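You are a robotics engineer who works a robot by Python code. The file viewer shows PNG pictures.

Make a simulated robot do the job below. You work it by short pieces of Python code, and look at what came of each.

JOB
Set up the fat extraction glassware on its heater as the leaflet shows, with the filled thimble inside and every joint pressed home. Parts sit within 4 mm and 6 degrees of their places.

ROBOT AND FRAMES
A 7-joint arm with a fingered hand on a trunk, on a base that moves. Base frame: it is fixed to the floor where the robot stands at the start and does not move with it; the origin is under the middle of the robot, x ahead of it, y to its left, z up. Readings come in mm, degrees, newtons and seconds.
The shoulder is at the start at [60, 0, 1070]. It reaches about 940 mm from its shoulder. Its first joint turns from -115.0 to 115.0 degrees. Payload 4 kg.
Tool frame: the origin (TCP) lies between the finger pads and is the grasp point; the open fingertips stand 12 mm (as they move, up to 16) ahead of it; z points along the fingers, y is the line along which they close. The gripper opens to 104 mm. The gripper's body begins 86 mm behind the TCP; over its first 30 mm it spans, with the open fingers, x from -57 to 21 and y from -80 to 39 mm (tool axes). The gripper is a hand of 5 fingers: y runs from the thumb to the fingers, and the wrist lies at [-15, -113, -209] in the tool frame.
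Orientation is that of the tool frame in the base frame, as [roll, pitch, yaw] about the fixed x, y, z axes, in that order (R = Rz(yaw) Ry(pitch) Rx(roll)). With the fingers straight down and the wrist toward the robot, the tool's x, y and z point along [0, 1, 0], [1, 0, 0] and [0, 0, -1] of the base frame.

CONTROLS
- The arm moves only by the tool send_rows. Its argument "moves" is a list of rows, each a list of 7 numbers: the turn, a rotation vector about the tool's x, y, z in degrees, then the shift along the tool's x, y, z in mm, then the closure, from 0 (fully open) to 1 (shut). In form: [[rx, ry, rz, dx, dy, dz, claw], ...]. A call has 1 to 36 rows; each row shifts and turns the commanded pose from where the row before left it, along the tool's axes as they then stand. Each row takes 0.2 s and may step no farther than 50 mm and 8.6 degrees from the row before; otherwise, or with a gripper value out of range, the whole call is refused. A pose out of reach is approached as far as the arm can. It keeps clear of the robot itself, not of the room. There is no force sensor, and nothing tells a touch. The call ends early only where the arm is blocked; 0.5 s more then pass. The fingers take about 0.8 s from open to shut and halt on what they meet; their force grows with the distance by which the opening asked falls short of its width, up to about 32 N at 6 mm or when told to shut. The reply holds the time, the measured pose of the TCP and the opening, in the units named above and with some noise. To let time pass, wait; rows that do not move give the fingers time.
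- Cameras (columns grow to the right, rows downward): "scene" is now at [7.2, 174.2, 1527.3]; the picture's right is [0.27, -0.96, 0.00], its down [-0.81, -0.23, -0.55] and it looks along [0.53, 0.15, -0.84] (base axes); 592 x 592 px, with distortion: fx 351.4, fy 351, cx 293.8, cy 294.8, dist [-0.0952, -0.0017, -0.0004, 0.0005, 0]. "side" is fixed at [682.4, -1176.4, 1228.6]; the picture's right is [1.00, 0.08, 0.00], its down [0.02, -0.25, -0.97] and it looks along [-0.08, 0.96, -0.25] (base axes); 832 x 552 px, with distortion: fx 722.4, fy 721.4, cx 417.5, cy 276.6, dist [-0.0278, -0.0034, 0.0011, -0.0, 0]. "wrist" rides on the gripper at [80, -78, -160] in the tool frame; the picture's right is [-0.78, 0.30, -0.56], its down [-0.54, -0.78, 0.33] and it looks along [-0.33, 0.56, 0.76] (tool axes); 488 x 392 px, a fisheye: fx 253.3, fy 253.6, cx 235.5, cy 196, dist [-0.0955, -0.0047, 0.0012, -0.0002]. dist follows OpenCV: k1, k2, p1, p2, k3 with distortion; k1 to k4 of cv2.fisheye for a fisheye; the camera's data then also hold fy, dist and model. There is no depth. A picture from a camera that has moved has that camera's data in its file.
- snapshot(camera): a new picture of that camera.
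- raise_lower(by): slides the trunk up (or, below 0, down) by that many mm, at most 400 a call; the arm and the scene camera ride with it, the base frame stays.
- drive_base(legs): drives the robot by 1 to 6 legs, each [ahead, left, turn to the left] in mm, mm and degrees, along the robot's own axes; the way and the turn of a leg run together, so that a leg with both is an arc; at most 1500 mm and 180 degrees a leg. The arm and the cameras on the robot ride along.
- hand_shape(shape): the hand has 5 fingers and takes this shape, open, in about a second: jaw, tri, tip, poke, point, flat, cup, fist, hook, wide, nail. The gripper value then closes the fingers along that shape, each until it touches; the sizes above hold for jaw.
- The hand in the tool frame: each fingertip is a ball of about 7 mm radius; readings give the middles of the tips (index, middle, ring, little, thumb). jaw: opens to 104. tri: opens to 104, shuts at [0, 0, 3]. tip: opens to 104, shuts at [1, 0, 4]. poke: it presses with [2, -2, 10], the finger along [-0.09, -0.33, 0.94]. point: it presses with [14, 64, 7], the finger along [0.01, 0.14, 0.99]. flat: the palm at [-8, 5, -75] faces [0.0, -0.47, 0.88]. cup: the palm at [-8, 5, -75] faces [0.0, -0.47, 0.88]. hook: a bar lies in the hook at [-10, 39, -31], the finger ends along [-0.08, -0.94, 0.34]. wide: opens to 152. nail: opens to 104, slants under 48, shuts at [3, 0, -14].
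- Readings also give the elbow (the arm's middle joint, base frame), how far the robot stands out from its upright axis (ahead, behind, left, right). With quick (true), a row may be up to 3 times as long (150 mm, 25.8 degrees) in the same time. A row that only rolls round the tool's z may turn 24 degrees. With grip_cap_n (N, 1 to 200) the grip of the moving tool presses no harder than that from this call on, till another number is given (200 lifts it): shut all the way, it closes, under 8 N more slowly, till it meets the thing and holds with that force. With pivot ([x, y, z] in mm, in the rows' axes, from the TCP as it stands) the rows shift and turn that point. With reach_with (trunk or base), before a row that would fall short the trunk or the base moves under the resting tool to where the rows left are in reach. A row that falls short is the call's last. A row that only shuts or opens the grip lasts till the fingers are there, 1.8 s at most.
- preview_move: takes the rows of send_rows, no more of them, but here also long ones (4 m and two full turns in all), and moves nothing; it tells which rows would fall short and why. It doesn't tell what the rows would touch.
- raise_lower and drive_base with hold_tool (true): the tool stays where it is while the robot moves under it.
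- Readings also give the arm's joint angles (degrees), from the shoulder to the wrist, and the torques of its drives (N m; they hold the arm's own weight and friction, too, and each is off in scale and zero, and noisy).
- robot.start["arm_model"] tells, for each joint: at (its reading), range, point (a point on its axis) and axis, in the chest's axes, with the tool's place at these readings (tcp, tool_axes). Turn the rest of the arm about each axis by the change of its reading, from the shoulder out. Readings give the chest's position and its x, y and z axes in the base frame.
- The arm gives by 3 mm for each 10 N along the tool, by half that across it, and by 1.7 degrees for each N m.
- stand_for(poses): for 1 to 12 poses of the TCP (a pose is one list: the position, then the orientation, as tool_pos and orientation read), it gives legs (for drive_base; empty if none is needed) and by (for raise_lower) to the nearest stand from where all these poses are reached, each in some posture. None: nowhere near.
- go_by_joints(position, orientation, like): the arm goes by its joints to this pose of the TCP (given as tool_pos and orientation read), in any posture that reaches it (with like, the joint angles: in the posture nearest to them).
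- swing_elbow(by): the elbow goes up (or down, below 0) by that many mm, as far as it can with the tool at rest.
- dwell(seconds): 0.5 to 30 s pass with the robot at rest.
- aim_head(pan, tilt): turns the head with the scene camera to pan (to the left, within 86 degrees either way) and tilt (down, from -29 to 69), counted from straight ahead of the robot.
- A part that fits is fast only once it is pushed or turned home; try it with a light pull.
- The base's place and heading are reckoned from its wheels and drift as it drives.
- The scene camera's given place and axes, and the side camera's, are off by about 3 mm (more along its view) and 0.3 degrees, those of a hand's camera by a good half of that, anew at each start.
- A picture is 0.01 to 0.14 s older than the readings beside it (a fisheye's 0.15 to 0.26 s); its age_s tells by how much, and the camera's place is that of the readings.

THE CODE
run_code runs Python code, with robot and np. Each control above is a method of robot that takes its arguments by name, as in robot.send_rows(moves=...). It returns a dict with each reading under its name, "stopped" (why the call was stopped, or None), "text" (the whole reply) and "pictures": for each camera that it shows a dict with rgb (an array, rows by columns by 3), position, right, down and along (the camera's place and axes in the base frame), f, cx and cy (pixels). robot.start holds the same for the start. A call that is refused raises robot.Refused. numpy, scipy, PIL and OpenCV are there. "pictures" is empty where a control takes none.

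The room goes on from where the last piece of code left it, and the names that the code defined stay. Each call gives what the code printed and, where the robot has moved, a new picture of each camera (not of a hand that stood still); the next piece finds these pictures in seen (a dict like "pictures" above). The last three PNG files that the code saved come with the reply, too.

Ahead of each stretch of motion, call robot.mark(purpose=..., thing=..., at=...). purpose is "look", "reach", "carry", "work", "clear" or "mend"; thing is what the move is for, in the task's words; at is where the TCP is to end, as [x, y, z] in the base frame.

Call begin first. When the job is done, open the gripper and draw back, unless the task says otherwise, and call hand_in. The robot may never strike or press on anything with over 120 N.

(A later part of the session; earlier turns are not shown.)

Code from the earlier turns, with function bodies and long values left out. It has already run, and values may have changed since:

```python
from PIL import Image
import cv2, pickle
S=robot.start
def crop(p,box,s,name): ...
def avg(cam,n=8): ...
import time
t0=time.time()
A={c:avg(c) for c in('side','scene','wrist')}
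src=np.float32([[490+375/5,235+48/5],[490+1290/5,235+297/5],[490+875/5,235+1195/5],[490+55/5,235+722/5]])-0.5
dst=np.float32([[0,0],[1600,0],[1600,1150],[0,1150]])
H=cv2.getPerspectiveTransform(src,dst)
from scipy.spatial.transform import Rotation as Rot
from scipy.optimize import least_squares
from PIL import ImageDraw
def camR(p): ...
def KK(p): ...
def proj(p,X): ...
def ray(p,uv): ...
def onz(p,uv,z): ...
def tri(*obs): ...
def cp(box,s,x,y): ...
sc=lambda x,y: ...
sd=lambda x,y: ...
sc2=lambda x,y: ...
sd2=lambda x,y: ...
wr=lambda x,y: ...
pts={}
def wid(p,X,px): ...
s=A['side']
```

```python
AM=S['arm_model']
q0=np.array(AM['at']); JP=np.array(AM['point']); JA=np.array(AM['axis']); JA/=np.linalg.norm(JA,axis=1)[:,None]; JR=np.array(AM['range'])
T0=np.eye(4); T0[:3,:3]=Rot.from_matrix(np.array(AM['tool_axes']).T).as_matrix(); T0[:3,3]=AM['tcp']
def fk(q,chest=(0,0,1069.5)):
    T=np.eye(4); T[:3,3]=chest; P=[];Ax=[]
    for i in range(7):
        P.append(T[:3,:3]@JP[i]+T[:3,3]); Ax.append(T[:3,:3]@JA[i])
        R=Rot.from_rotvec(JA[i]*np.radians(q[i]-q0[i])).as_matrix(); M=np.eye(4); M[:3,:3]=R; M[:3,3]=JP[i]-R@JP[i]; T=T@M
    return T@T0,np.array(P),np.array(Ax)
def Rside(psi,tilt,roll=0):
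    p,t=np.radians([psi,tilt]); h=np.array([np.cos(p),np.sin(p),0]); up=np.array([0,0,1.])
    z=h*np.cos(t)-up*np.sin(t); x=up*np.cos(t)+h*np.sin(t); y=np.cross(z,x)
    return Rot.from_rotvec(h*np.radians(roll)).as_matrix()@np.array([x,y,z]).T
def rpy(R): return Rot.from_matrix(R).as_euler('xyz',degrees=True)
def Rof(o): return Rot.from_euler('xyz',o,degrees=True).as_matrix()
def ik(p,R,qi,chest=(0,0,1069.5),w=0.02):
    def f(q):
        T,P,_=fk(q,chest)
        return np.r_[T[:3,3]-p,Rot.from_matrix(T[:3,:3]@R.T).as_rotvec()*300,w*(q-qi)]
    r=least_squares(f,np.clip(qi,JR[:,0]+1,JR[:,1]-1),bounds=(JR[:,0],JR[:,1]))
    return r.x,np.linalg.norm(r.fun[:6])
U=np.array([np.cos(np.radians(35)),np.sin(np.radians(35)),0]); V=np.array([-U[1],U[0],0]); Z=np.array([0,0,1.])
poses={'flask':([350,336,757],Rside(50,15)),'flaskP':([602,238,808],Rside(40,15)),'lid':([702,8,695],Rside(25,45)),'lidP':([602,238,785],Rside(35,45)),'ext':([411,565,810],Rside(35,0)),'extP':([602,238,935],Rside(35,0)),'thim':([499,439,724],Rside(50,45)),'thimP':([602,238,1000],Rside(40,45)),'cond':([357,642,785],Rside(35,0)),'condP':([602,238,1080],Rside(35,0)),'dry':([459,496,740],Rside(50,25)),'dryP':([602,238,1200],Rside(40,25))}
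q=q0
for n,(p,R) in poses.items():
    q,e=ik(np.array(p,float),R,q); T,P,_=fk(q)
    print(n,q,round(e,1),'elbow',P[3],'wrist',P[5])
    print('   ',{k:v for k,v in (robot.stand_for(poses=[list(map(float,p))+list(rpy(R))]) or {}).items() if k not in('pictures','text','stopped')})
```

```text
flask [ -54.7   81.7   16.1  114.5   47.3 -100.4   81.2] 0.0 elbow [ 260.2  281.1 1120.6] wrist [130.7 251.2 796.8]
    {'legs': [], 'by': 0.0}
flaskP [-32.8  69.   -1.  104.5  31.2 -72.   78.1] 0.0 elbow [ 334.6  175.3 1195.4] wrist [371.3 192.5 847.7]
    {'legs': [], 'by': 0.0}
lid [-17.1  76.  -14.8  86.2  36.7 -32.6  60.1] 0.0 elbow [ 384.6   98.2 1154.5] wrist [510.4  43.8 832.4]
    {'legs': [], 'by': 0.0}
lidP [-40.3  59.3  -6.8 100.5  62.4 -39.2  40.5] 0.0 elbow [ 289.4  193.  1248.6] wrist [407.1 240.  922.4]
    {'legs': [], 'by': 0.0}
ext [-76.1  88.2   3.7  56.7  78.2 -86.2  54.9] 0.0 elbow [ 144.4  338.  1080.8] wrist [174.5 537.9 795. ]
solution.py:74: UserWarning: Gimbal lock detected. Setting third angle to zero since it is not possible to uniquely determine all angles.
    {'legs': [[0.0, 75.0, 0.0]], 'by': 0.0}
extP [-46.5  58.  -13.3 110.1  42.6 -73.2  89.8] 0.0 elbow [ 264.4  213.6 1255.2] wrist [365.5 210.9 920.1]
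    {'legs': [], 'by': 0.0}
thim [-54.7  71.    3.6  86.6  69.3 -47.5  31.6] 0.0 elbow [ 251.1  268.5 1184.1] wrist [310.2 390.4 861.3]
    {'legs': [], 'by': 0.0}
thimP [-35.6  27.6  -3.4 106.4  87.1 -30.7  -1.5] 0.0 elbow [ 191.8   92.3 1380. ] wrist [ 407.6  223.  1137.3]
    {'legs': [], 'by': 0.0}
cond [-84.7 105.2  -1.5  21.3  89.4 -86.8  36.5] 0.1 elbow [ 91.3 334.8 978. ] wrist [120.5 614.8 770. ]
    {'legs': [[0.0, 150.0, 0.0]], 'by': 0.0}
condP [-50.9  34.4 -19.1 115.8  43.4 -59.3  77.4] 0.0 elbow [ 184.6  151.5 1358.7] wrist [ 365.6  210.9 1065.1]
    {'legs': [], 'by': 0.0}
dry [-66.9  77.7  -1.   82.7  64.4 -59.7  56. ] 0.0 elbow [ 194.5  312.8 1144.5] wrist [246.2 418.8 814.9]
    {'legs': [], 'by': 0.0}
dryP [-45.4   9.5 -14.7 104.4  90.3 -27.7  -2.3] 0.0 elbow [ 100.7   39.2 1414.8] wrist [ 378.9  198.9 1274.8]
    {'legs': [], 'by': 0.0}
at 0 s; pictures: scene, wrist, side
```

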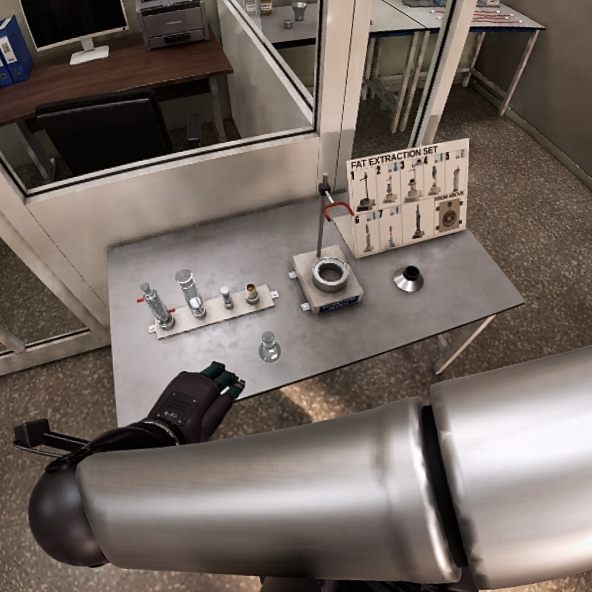

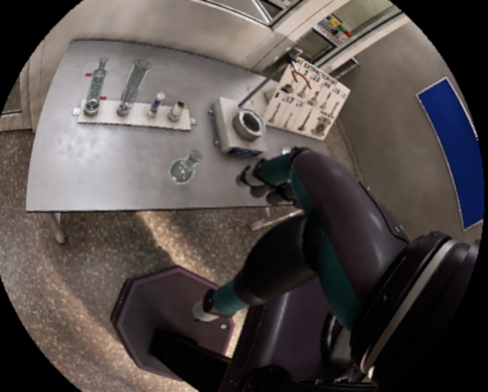

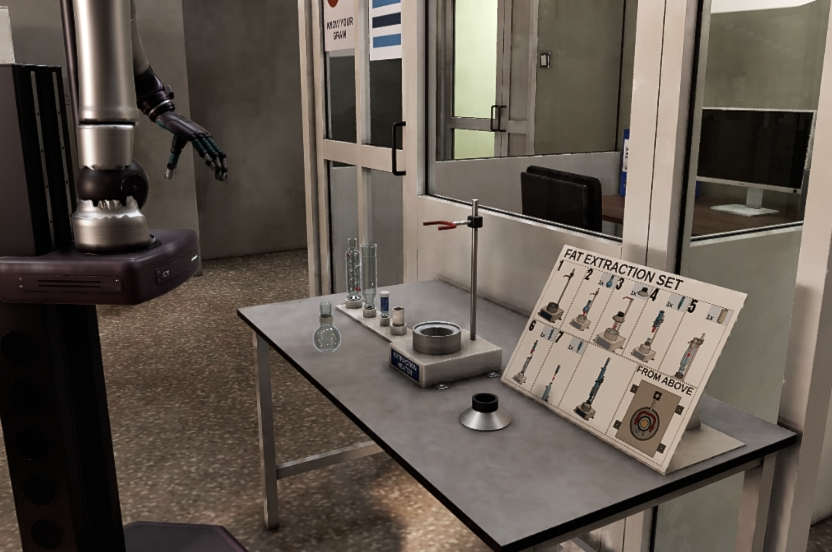

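```python
import warnings; warnings.filterwarnings('ignore')
from scipy.spatial.transform import Slerp
from scipy.ndimage import gaussian_filter1d
cmd={'p':np.array(S['tool_pos'],float),'R':Rof(S['orientation']),'c':0.0}
last=S
def plan(wps,v=40,w=7.5,blend=15,start=None,ease=True):
    # wps: list of (p,R,claw[,speed]); returns dense poses sampled per row
    s=start or cmd
    P=[np.array(s['p'],float)];Rs=[s['R']];C=[s['c']];T=[0]
    for wp in wps:
        p=np.array(wp[0],float);R=wp[1] if wp[1] is not None else Rs[-1];c=wp[2] if len(wp)>2 and wp[2] is not None else C[-1]; vv=wp[3] if len(wp)>3 else v
        d=max(np.linalg.norm(p-P[-1])/vv,np.degrees(Rot.from_matrix(Rs[-1].T@R).magnitude())/w,1e-3)
        P.append(p);Rs.append(R);C.append(c);T.append(T[-1]+d)
    T=np.array(T);P=np.array(P); sig=0.55 if ease else 0.01; pad=2*sig
    n=int(np.ceil(T[-1]+2*pad-1e-6)); n=max(n,1); tt=np.linspace(-pad,T[-1]+pad,n*20+1); tc=np.clip(tt,0,T[-1])
    Pd=np.stack([np.interp(tc,T,P[:,k]) for k in range(3)],1); Cd=np.interp(tc,T,C)
    Q=Slerp(T,Rot.from_matrix(np.array(Rs)))(tc).as_quat()
    for i in range(1,len(Q)):
        if Q[i]@Q[i-1]<0: Q[i]*=-1
    g=sig/(tt[1]-tt[0])
    if ease: Pd=gaussian_filter1d(Pd,g,axis=0,mode='nearest',truncate=2);Q=gaussian_filter1d(Q,g,axis=0,mode='nearest',truncate=2)
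    out=[(Pd[i],Rot.from_quat(Q[i]).as_matrix(),float(Cd[i])) for i in range(20,len(tt),20)]
    out[-1]=(P[-1],Rs[-1],C[-1]); return out
def torows(ps,start=None):
    s=start or cmd; p,R=s['p'],s['R']; rows=[]
    for p2,R2,c in ps:
        rows.append([float(x) for x in np.r_[Rot.from_matrix(R.T@R2).as_rotvec(degrees=True),R.T@(p2-p),np.clip(c,0,1)]]); p,R=p2,R2
    return rows
def report(r):
    global last; last=r
    Rm=Rof(r['orientation'])
    print('t',r['t'],'stopped',r['stopped'],'pos',r['tool_pos'],'err',np.array(r['tool_pos'])-cmd['p'],'rot err',np.round(Rot.from_matrix(Rm@cmd['R'].T).as_rotvec(degrees=True),2).tolist(),'w',r['gripper_width'])
    print('  q',r['joint angles'],'tq',r['joint torques'],'chest',r['chest position']); print('  tips',r['fingertips'])
def go(wps,cap=None,**k):
    ps=plan(wps,**k); return run(ps,cap)
def run(ps,cap=None):
    for i in range(0,len(ps),36):
        ch=ps[i:i+36]; kw={} if cap is None else {'grip_cap_n':cap}
        r=robot.send_rows(moves=torows(ch),**kw); cmd.update(p=ch[-1][0].copy(),R=ch[-1][1].copy(),c=ch[-1][2]); report(r)
        if r['stopped']: print(r['text']); break
    return r
def prev(wps,**k):
    ps=plan(wps,**k); r=robot.preview_move(moves=torows(ps)[:36]); print(len(ps),'rows:',r['text']); return r
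FL=np.array([350,336,757.]); 
for psi,tl in [(40,10),(40,20),(30,15)]:
    Rg=Rside(psi,tl); print(psi,tl)
    r=prev([(FL-90*Rg[:,2]+[0,0,20],Rg,0.3),(FL,Rg,0.3)])
print({k:v for k,v in r.items() if k!='text'})
for dz in(0,-150,-250):
  print('dz',dz); q=q0
  for n,(p,R) in {'pre':(FL-90*Rside(40,15)[:,2],Rside(40,15)),**poses}.items():
    q,e=ik(np.array(p,float),R,np.array([-50,60,0,100,50,-70,60.]),chest=(0,0,1069.5+dz)); T,P,_=fk(q,(0,0,1069.5+dz))
    print(n,q,round(e,1),'elbow',P[3],'wrist',P[5])
```

```text
40 10
17 rows: would fall short: row 10, 11, 12, 13, 14 (row 10: the arm would meet the robot's body; short by 23.0 mm and 6.0 degrees; another posture of the arm reaches the last pose; with reach_with the robot looks for a place from which the rows are in reach)
fingertips at the last pose, as now bent (base frame): [[391.0, 294.0, 762.0], [390.0, 292.0, 745.0], [385.0, 288.0, 729.0], [367.0, 275.0, 717.0], [314.0, 382.0, 756.0]]
40 20
16 rows: every row is in reach
fingertips at the last pose, as now bent (base frame): [[392.0, 295.0, 761.0], [389.0, 291.0, 745.0], [382.0, 285.0, 730.0], [363.0, 271.0, 723.0], [314.0, 382.0, 756.0]]
30 15
18 rows: every row is in reach
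fingertips at the last pose, as now bent (base frame): [[384.0, 288.0, 762.0], [381.0, 286.0, 745.0], [374.0, 282.0, 729.0], [354.0, 272.0, 720.0], [323.0, 388.0, 756.0]]
{'stopped': None, 'every row is in reach': '', 'fingertips at the last pose, as now bent (base frame)': [[384.0, 288.0, 762.0], [381.0, 286.0, 745.0], [374.0, 282.0, 729.0], [354.0, 272.0, 720.0], [323.0, 388.0, 756.0]], 'pictures': {}}
dz 0
pre [-71.2  78.9  16.1 121.2  74.7 -98.7  95. ] 0.0 elbow [ 170.8  323.5 1137.3] wrist [ 52.7 234.7 820. ]
flask [-62.6  79.9   9.7 114.5  53.1 -94.2  86.4] 0.0 elbow [ 218.7  304.3 1131.3] wrist [130.7 251.2 796.7]
flaskP [-35.7  69.1  -4.1 104.5  32.5 -70.5  80.6] 0.0 elbow [ 325.4  189.3 1194.7] wrist [371.3 192.5 847.7]
lid [-14.5  75.4 -11.4  86.2  37.1 -34.1  56.3] 0.0 elbow [ 388.    83.2 1157.9] wrist [510.4  43.8 832.4]
lidP [-36.6  59.   -2.2 100.5  61.5 -42.   38.1] 0.0 elbow [ 301.   177.2 1249.9] wrist [407.1 240.  922.3]
ext [-70.8  89.   13.6  56.7  68.4 -91.3  53.4] 0.0 elbow [ 175.   329.  1075.9] wrist [174.5 537.9 795. ]
extP [-38.3  57.   -4.  110.1  39.1 -77.8  84.4] 0.0 elbow [ 290.3  180.3 1260.5] wrist [365.5 210.9 920.1]
thim [-50.6  71.4   9.1  86.6  66.4 -51.1  29.7] 0.0 elbow [ 270.6  254.7 1181.5] wrist [310.2 390.4 861.3]
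thimP [-30.1  27.6   3.4 106.4  85.5 -33.2  -1.8] 0.0 elbow [ 200.2   79.3 1379.9] wrist [ 407.6  223.  1137.3]
cond [-80.8 105.8  17.8  21.3  69.1 -90.5  35.8] 0.1 elbow [114.  331.1 974.8] wrist [120.5 614.8 770. ]
condP [-39.   32.9  -5.  115.8  41.9 -63.9  71.7] 0.0 elbow [ 208.   117.9 1363.4] wrist [ 365.5  210.9 1065.1]
dry [-59.3  78.2   9.   82.7  57.8 -66.1  52. ] 0.0 elbow [ 235.1  293.  1141.3] wrist [246.2 418.8 814.9]
dryP [-35.5   9.3  -3.7 104.4  89.1 -29.4  -2.3] 0.0 elbow [ 105.9   30.7 1415.1] wrist [ 378.9  198.9 1274.8]
dz -150
pre [-71.6  47.   20.  137.   83.7 -92.7  81.4] 0.0 elbow [ 141.   240.9 1158.7] wrist [ 52.7 234.6 820. ]
flask [-62.1  50.6  12.2 131.1  58.5 -86.6  76.7] 0.0 elbow [ 186.9  237.2 1141.9] wrist [130.7 251.1 796.7]
flaskP [-35.5  43.5  -4.2 115.5  34.6 -58.7  71.2] 0.0 elbow [ 256.1  138.1 1173.7] wrist [371.3 192.5 847.7]
lid [-18.2  53.5 -16.4  97.6  43.  -23.9  47.3] 0.0 elbow [ 327.4   86.1 1127.7] wrist [510.4  43.8 832.4]
lidP [-33.   36.8   2.3 105.7  79.4 -38.7  12. ] 0.0 elbow [ 236.1  112.4 1199.8] wrist [407.  240.  922.3]
ext [-69.6  67.6  14.   72.3  71.8 -91.1  47.5] 0.0 elbow [ 172.9  301.6 1053.3] wrist [174.5 537.9 795. ]
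extP [-39.1  32.2  -5.  115.8  42.1 -63.3  71.2] 0.0 elbow [ 204.8  115.6 1216. ] wrist [365.5 210.9 920.1]
thim [-46.8  50.3  14.4  95.9  77.6 -50.5  13.6] 0.0 elbow [ 244.5  194.2 1143.6] wrist [310.2 390.4 861.3]
thimP [-18.8  14.7  16.9  96.2 115.  -40.8 -39.8] 0.0 elbow [ 144.3   26.6 1258.1] wrist [ 407.6  223.  1137.2]
cond [-77.3  80.2  16.9  48.9  72.2 -94.1  36.9] 0.0 elbow [135.9 334.9 979.5] wrist [120.5 614.9 770. ]
condP [-41.   13.6  -7.  110.4  53.6 -47.2  49.3] 0.0 elbow [ 122.1   51.9 1259.9] wrist [ 365.5  210.9 1065. ]
dry [-57.7  55.9  11.2  95.3  64.6 -62.8  41.8] 0.0 elbow [ 215.2  243.1 1116. ] wrist [246.2 418.8 814.8]
dryP [-31.    4.4   1.3  84.6 125.  -37.7 -45.4] 0.0 elbow [  83.2   11.9 1268.5] wrist [ 378.9  199.  1274.7]
dz -250
pre [-69.8  21.3  23.5 140.5  91.  -86.5  60.9] 0.0 elbow [ 104.1  117.4 1145.8] wrist [ 52.7 234.6 820. ]
flask [-61.4  27.9  14.  135.8  65.  -76.2  62.2] 0.0 elbow [ 138.5  141.8 1129.1] wrist [130.7 251.1 796.7]
flaskP [-37.1  27.5  -6.  116.6  40.7 -46.7  60. ] 0.0 elbow [ 188.9   95.4 1130.2] wrist [371.3 192.5 847.7]
lid [-31.   43.9 -34.   99.4  51.4  -9.3  41.9] 0.0 elbow [ 268.   123.  1072.1] wrist [510.4  43.8 832.3]
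lidP [-26.   25.2  11.  103.1  95.6 -41.2 -10.9] 0.0 elbow [ 193.8   63.3 1136.4] wrist [407.  240.  922.3]
ext [-68.9  55.7  14.9  75.9  73.9 -89.8  39.4] 0.0 elbow [ 164.2  267.8 1017.4] wrist [174.5 537.9 795. ]
extP [-40.4  18.4  -6.5 113.2  48.8 -51.9  57.3] 0.0 elbow [ 144.3   69.8 1151.7] wrist [365.5 210.9 920. ]
thim [-41.9  38.5  21.1  96.3  88.  -52.2  -1.9] 0.0 elbow [ 222.6  143.6 1093.5] wrist [310.2 390.4 861.3]
thimP [-18.3  11.1  17.5  83.7 129.5 -49.6 -58.7] 0.0 elbow [ 124.2   19.2 1163. ] wrist [ 407.6  223.  1137.2]
cond [-76.5  68.3  17.2  54.8  73.8 -94.2  30.9] 0.0 elbow [135.9 314.6 949.2] wrist [120.5 614.9 770. ]
condP [-41.3   6.2  -7.  100.9  68.9 -39.5  27.4] 0.0 elbow [  88.6   23.  1167.5] wrist [ 365.5  210.9 1065. ]
dry [-55.8  42.5  13.7  97.9  71.9 -59.9  29.9] 0.0 elbow [ 193.1  193.9 1077.7] wrist [246.1 418.8 814.8]
dryP [-21.9   7.3  12.3  64.9 135.7 -49.9 -62.6] 0.0 elbow [ 101.6   14.7 1166.7] wrist [ 378.9  199.  1274.7]
at 0 s; pictures: scene, wrist, side
```

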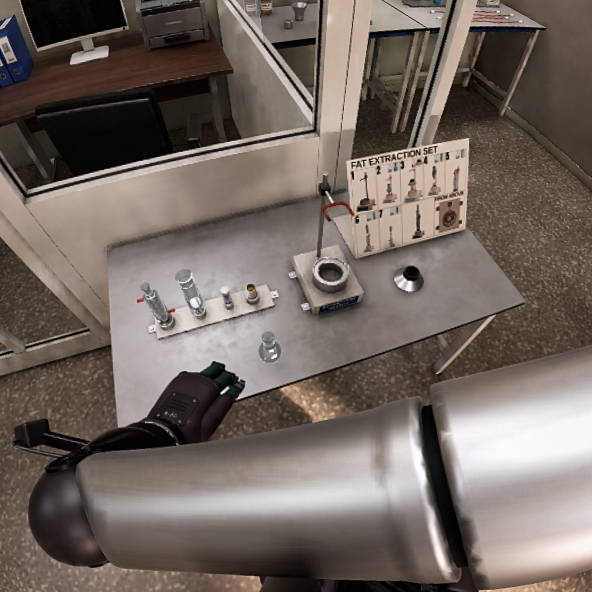

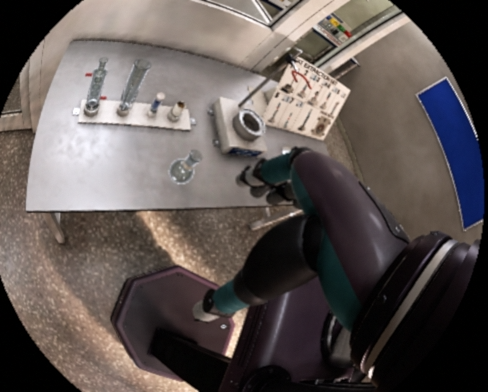

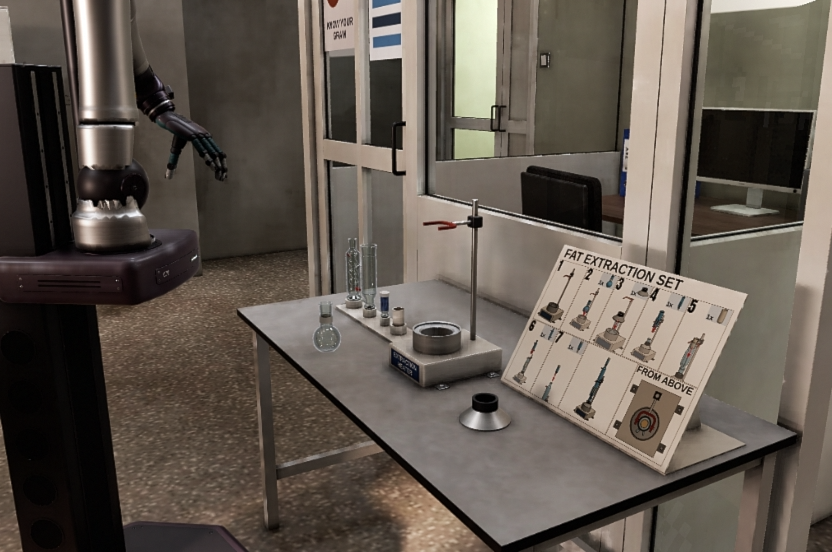

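```python
dz=np.array([0,0,130.])
for psi,tl in [(35,12),(30,12),(25,12)]:
    Rg=Rside(psi,tl); print(psi,tl)
    r=prev([(FL-80*Rg[:,2]+[0,0,20]+dz,Rg,0.3),(FL+dz,Rg,0.3),(FL+dz+[0,0,110],Rg,0.3),(np.array([602,238,870])+dz,Rside(35,tl),0.3),(np.array([602,238,808])+dz,Rside(35,tl),0.3)])
r=prev([(np.array([357,642,785.])-80*U+dz,Rside(35,0),0.3),(np.array([357,642,785.])+dz,Rside(35,0),0.3),(np.array([602,238,1100.])+dz,Rside(35,0),0.3),(np.array([602,238,1240.])+dz,Rside(35,20),0.3)])
```

```text
35 12
28 rows: every row is in reach
fingertips at the last pose, as now bent (base frame): [[640.0, 194.0, 943.0], [639.0, 191.0, 926.0], [633.0, 187.0, 910.0], [614.0, 176.0, 899.0], [571.0, 288.0, 937.0]]
30 12
29 rows: every row is in reach
fingertips at the last pose, as now bent (base frame): [[640.0, 193.0, 943.0], [638.0, 191.0, 926.0], [632.0, 187.0, 910.0], [613.0, 176.0, 899.0], [571.0, 288.0, 937.0]]
25 12
29 rows: every row is in reach
fingertips at the last pose, as now bent (base frame): [[640.0, 193.0, 943.0], [639.0, 191.0, 926.0], [632.0, 187.0, 910.0], [614.0, 176.0, 900.0], [571.0, 288.0, 937.0]]
36 rows: every row is in reach
fingertips at the last pose, as now bent (base frame): [[640.0, 193.0, 1374.0], [637.0, 189.0, 1358.0], [629.0, 184.0, 1343.0], [609.0, 172.0, 1335.0], [571.0, 287.0, 1369.0]]
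at 0 s; pictures: scene, wrist, side
```

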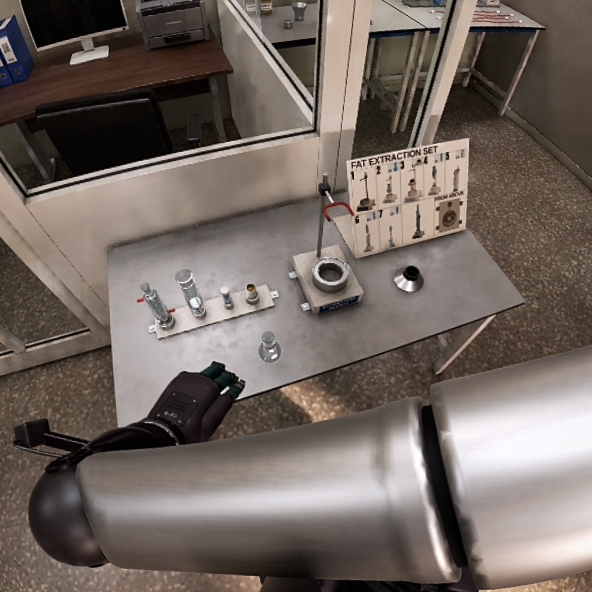

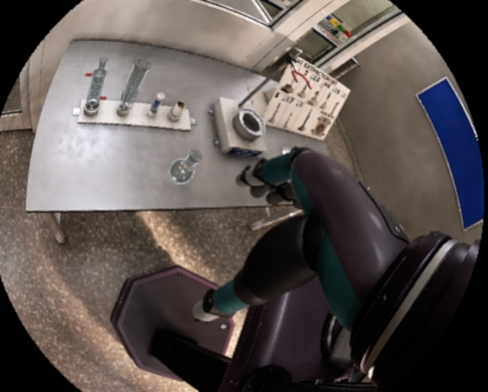

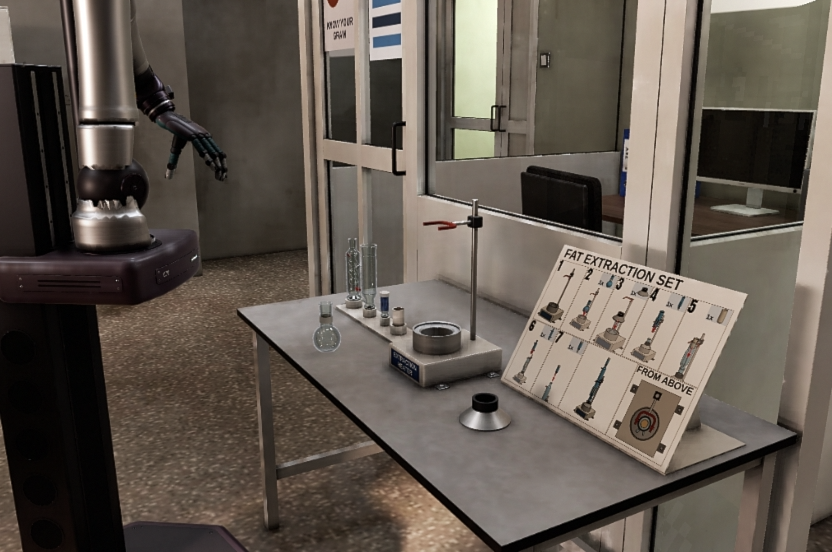

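```python
RF=Rside(35,12)
robot.mark(purpose='reach',thing='flask',at=[350,336,757])
r=robot.raise_lower(by=-130); cmd['p']=np.array(r['tool_pos'],float); cmd['R']=Rof(r['orientation']); report(r)
B={c:avg(c,4) for c in('scene','wrist')}
r=robot.hand_shape(shape='tri'); report(r)
r=go([(FL-70*RF[:,2]+[0,0,10],RF,0.35)])
C={c:avg(c,6) for c in('scene','wrist','side')}
crop(C['wrist'],(0,0,488,392),3,'a.png'); crop(B['scene'],(90,100,560,380),3,'b.png')
```

```text
t 2.0 stopped None pos [76.8, 323.2, 922.6] err [0. 0. 0.] rot err [0.0, 0.0, 0.0] w 103.6
  q [-64.6, 2.2, 43.8, 115.1, 143.0, -79.5, -59.1] tq [0.17, -5.61, -0.36, -6.88, -0.74, -0.44, 0.03] chest [-1.0, 1.2, 939.9]
  tips [[6.5, 58.5, 3.7], [-11.2, 58.6, 3.7], [-28.6, 57.9, 0.7], [-42.8, 58.1, -18.8], [-0.2, -59.5, 2.0]]
t 2.9 stopped None pos [77.0, 323.3, 922.1] err [ 0.2  0.1 -0.5] rot err [-0.0, -0.0, 0.1] w 101.8
  q [-64.6, 2.3, 43.7, 115.2, 142.9, -79.4, -59.1] tq [0.59, -5.61, -0.07, -6.82, -0.72, -0.39, 0.03] chest [-1.0, 1.3, 940.0]
  tips [[7.4, 57.7, 2.8], [-9.5, 58.8, 4.4], [-26.1, -7.6, -48.9], [-36.8, -9.5, -55.8], [-0.2, -59.5, 2.0]]
t 7.0 stopped None pos [294.4, 297.9, 780.7] err [ 0.5  1.2 -0.9] rot err [-0.11, 0.05, 0.41] w 68.2
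  q [-72.6, 53.0, 17.5, 129.7, 85.7, -94.3, 83.1] tq [0.35, -14.94, 0.44, 0.38, 0.06, -1.31, 0.0] chest [-0.5, 1.7, 940.1]
  tips [[7.6, 41.7, 3.6], [-8.5, 40.2, 3.8], [-25.0, -6.9, -54.9], [-36.1, -8.5, -60.9], [-0.4, -42.3, 2.6]]
at 7 s; pictures: scene, wrist, side, a.png, b.png
```

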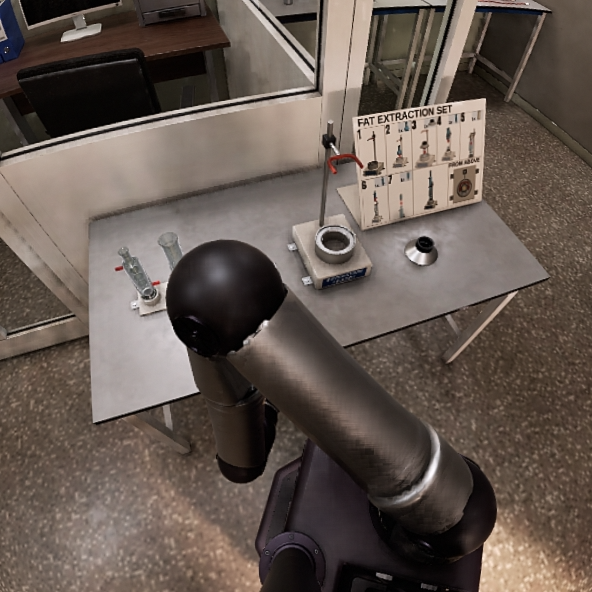

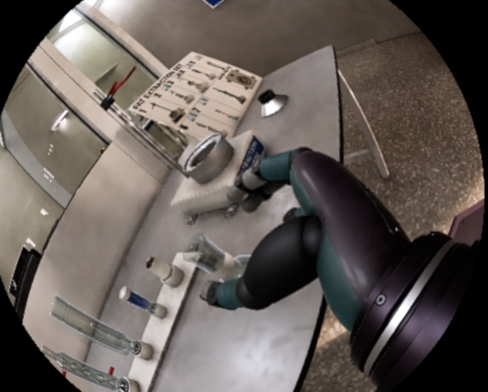

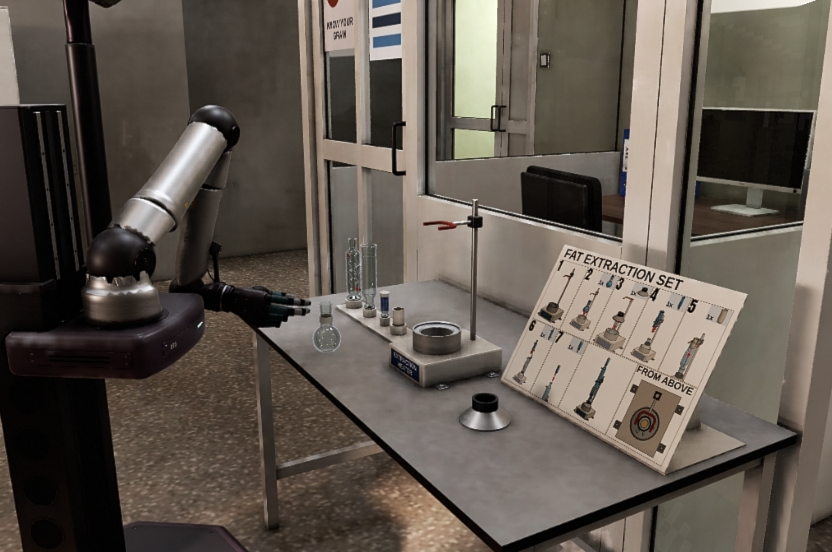

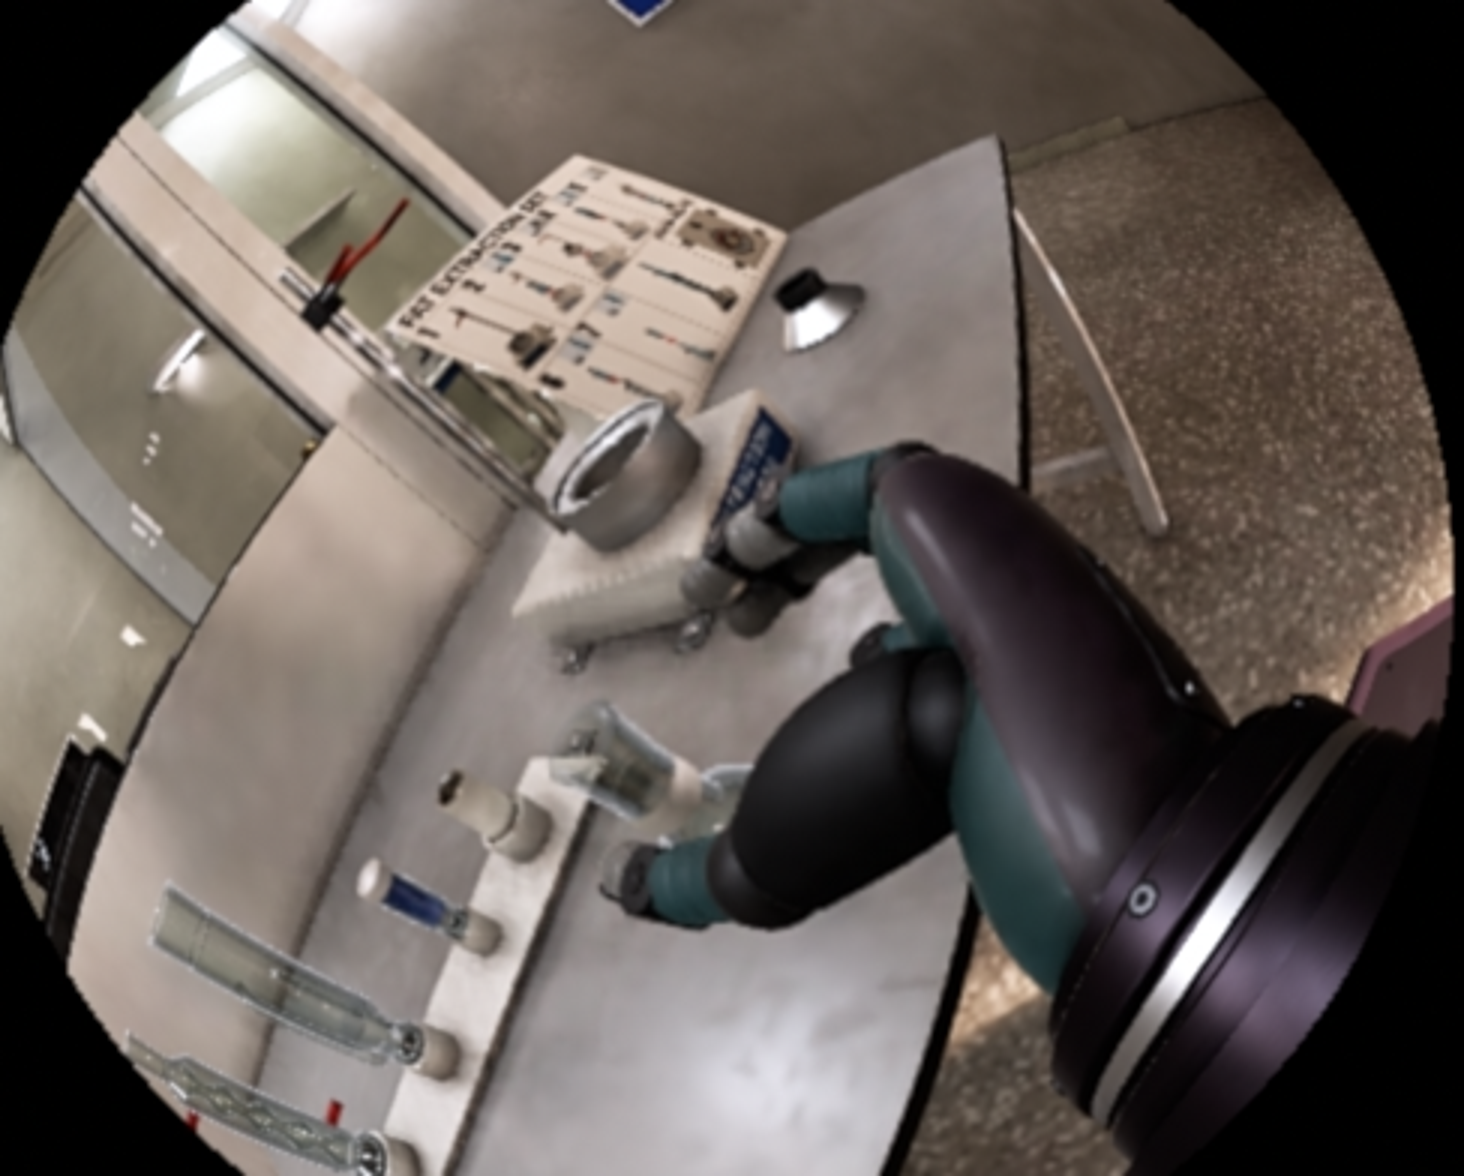

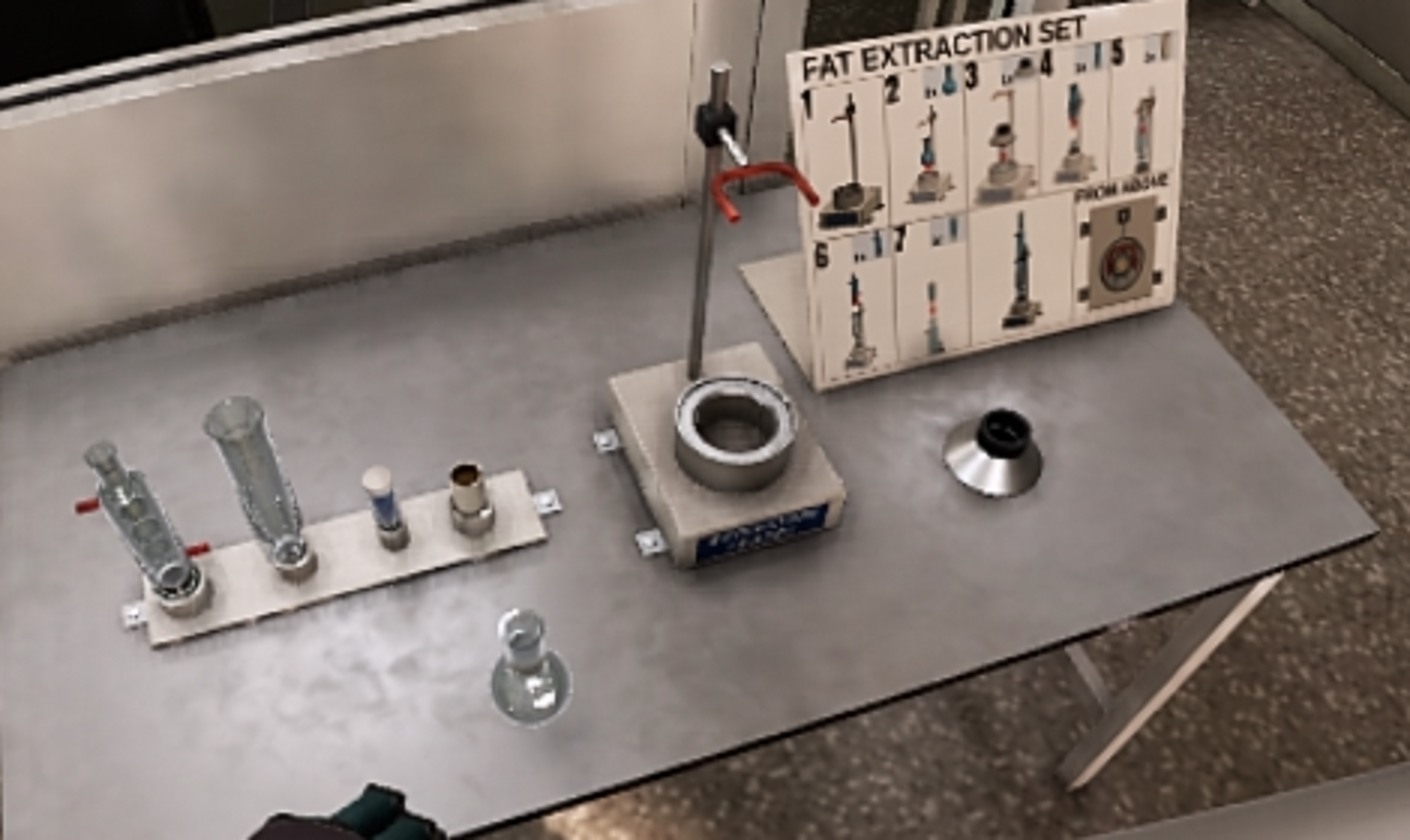

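```python
def pview(p,c,zr,hw=45,s=6,rings=(),grid=True,marks=(),gain=1.0,label=''):
    # upright plane through c facing the camera; right = +lateral
    c=np.array([c[0],c[1],0.]); d=c-p['position']; d[2]=0; d/=np.linalg.norm(d); rt=np.array([d[1],-d[0],0])
    W=int(2*hw*s);Hh=int((zr[1]-zr[0])*s)
    xs=(np.arange(W)+.5)/s-hw; zs=zr[1]-(np.arange(Hh)+.5)/s
    X=c+xs[None,:,None]*rt+zs[:,None,None]*Z
    uv=proj(p,X).astype('float32'); im=cv2.remap(p['rgb'],uv[...,0],uv[...,1],cv2.INTER_CUBIC)
    if gain!=1: im=(255*(im/255.)**(1/gain)).astype('uint8')
    im=Image.fromarray(im); dr=ImageDraw.Draw(im)
    def top(Y):
        Y=np.atleast_2d(Y); v=Y-p['position']; t=((c-p['position'])@d)/(v@d); Q=p['position']+v*t[:,None]
        return np.stack([((Q-c)@rt+hw)*s,(zr[1]-Q[:,2])*s],1)
    if grid:
        for z in range(int(np.ceil(zr[0]/10)*10),int(zr[1])+1,10):
            y=(zr[1]-z)*s; dr.line([0,y,10,y],fill=(255,255,0)); dr.text((12,y-5),str(z),fill=(255,255,0)); dr.line([hw*s-2,y,hw*s+2,y],fill=(255,255,0)); dr.line([hw*s,y-2,hw*s,y+2],fill=(255,255,0))
        for x in range(-int(hw//10)*10,int(hw)+1,10):
            dr.line([(x+hw)*s,0,(x+hw)*s,8],fill=(255,255,0)); dr.text(((x+hw)*s-6,9),str(x),fill=(255,255,0))
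    for rg in rings:
        cc,r=np.array(rg[0],float),rg[1]; col=rg[2] if len(rg)>2 else (0,255,0); a=np.linspace(0,2*np.pi,40,endpoint=False)
        for x,y in top(cc+r*np.stack([np.cos(a),np.sin(a),0*a],1)): dr.ellipse([x-.8,y-.8,x+.8,y+.8],fill=col)
    for m in marks:
        x,y=top(np.array(m,float))[0]; dr.line([x-5,y,x+5,y],fill=(255,0,255)); dr.line([x,y-5,x,y+5],fill=(255,0,255))
    dr.text((40,Hh-14),label+' right=%s'%np.round(rt[:2],2).tolist(),fill=(255,255,255))
    return im
def hcat(ims,name):
    W=sum(i.width+4 for i in ims);Hh=max(i.height for i in ims); o=Image.new('RGB',(W,Hh)); x=0
    for i in ims: o.paste(i,(x,0)); x+=i.width+4
    o.save(name)
def tipsW(r): return np.array(r['tool_pos'])+np.array(r['fingertips'])@Rof(r['orientation']).T
tw=tipsW(last)
rg=[([350,336,772],14)]
hcat([pview(C['wrist'],(350,336),(650,800),40,6,rg,marks=tw),pview(C['side'],(350,336),(650,800),40,6,rg,marks=tw),pview(B['scene'],(350,336),(650,800),40,6,rg)],'a.png')
rg=[([601.6,238.4,751],50)]
hcat([pview(C['wrist'],(601.6,238.4),(660,820),62,4,rg),pview(C['side'],(601.6,238.4),(660,820),62,4,rg),pview(C['scene'],(601.6,238.4),(660,820),62,4,rg)],'b.png')
hcat([pview(C['wrist'],pts[n],(650,870),38,5,[(pts[n],r)]) for n,r in[('condtop',10),('extop',20),('drytop',11),('thimtop',13.3)]],'c.png')
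```

```text
at 7 s; pictures: a.png, b.png, c.png
```

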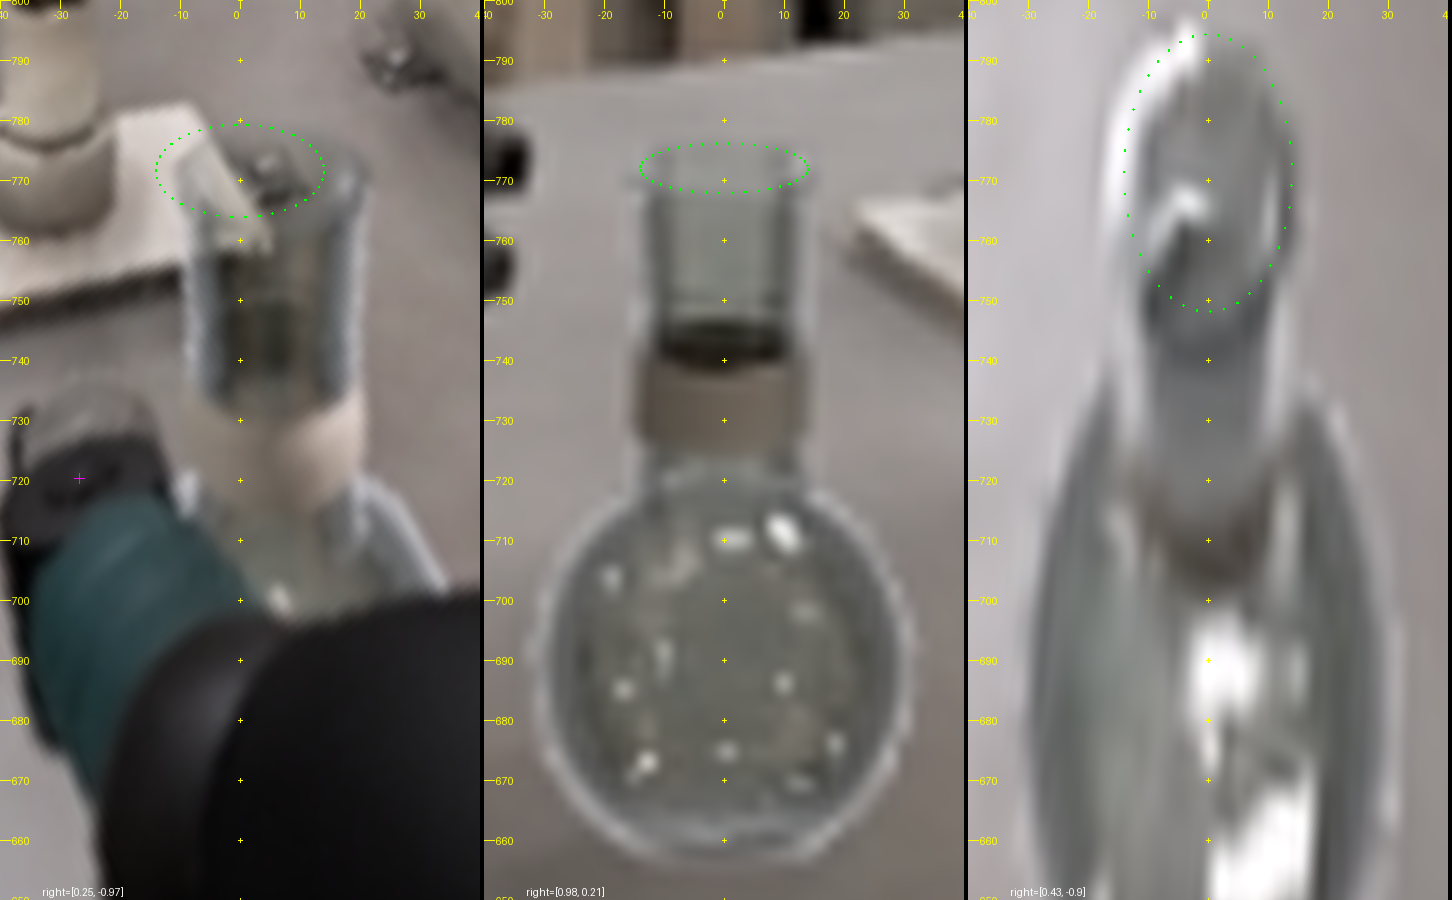

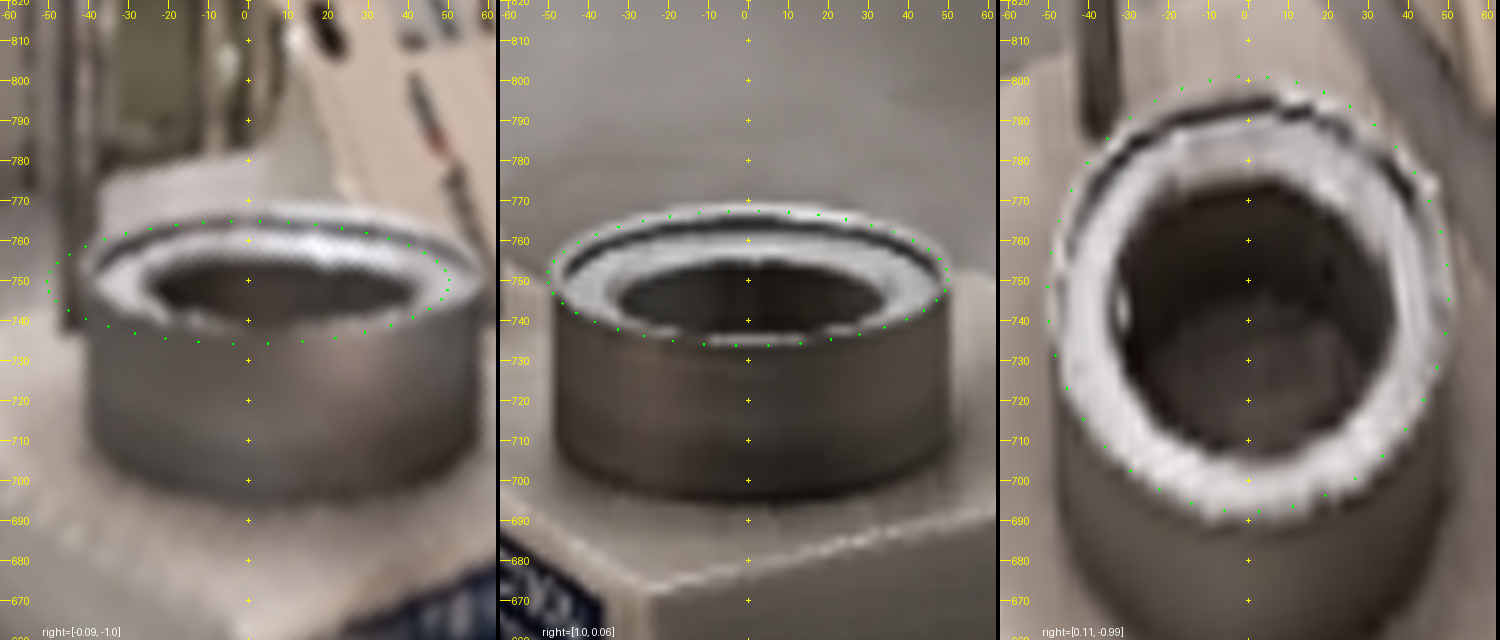

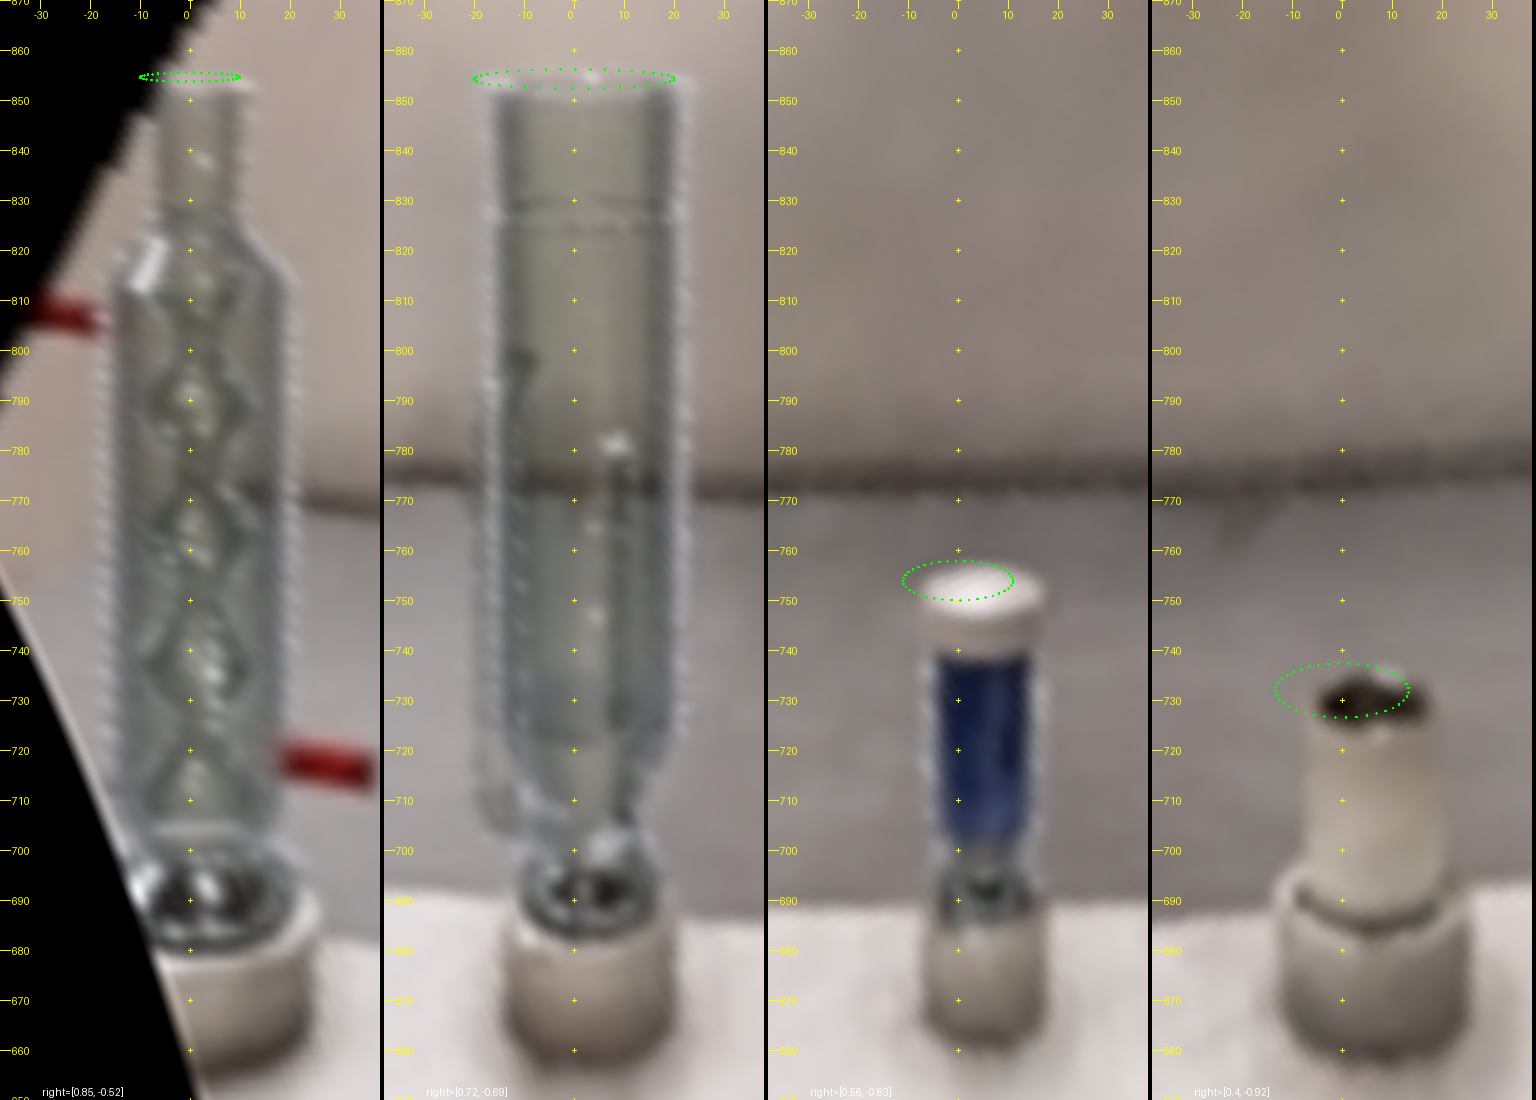

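```python
LM={k:pts[k] for k in['rodtop','forkL','forkR','well','lidtop','hFR','hFL','hBR','leafBL','drytop','thimtop','extop']}
LM['hBL']=pts['hFL']+pts['hBR']-pts['hFR']; LM['leafTL']=np.array([857,265,927.4]);LM['leafTR']=np.array([1097.2,-78.9,926.7]);LM['leafBR']=np.array([973.9,-165.4,664.8]);LM['tFR']=np.array([721,-355,660.])
LM['nipL']=np.array([374,618,726.3]); LM['rackFL']=np.array([308.5,646.9,668.4]); LM['rackFR']=LM['rackFL']-V*308
def patchframe(p,X,half):
    a=X-p['position']; a/=np.linalg.norm(a); rt=np.cross(a,Z); rt/=np.linalg.norm(rt); dn=np.cross(a,rt); return a,rt,dn,half/p['f']
def patch(p,X,half=12,n=300,label=''):
    a,rt,dn,k=patchframe(p,X,half); g=((np.arange(n)+.5)/n*2-1)*k
    Y=p['position']+100*(a+g[None,:,None]*rt+g[:,None,None]*dn); uv=proj(p,Y).astype('float32')
    im=Image.fromarray(cv2.remap(p['rgb'],uv[...,0],uv[...,1],cv2.INTER_CUBIC)); dr=ImageDraw.Draw(im)
    dr.line([n/2-4,n/2,n/2+4,n/2],fill=(0,255,0));dr.line([n/2,n/2-4,n/2,n/2+4],fill=(0,255,0)); dr.text((3,3),label,fill=(255,255,0)); dr.rectangle([0,0,n,n],outline=(0,0,0)); return im
def unpatch(p,X,x,y,half=12,n=300):
    a,rt,dn,k=patchframe(p,X,half); x%=n;y%=n
    return proj(p,p['position']+100*(a+(x/n*2-1)*k*rt+(y/n*2-1)*k*dn))
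def sheet(p,names,name,half=12):
    o=Image.new('RGB',(1500,300*((len(names)+4)//5)))
    for i,k in enumerate(names): o.paste(patch(p,LM[k],half,label=k),(i%5*300,i//5*300))
    o.save(name)
names=list(LM); LM0={k:v.copy() for k,v in LM.items()}
sheet(C['wrist'],names,'a.png',18); sheet(B['scene'],names,'b.png',14); sheet(A['side'],names,'c.png',14)
```

```text
at 7 s; pictures: a.png, b.png, c.png
```

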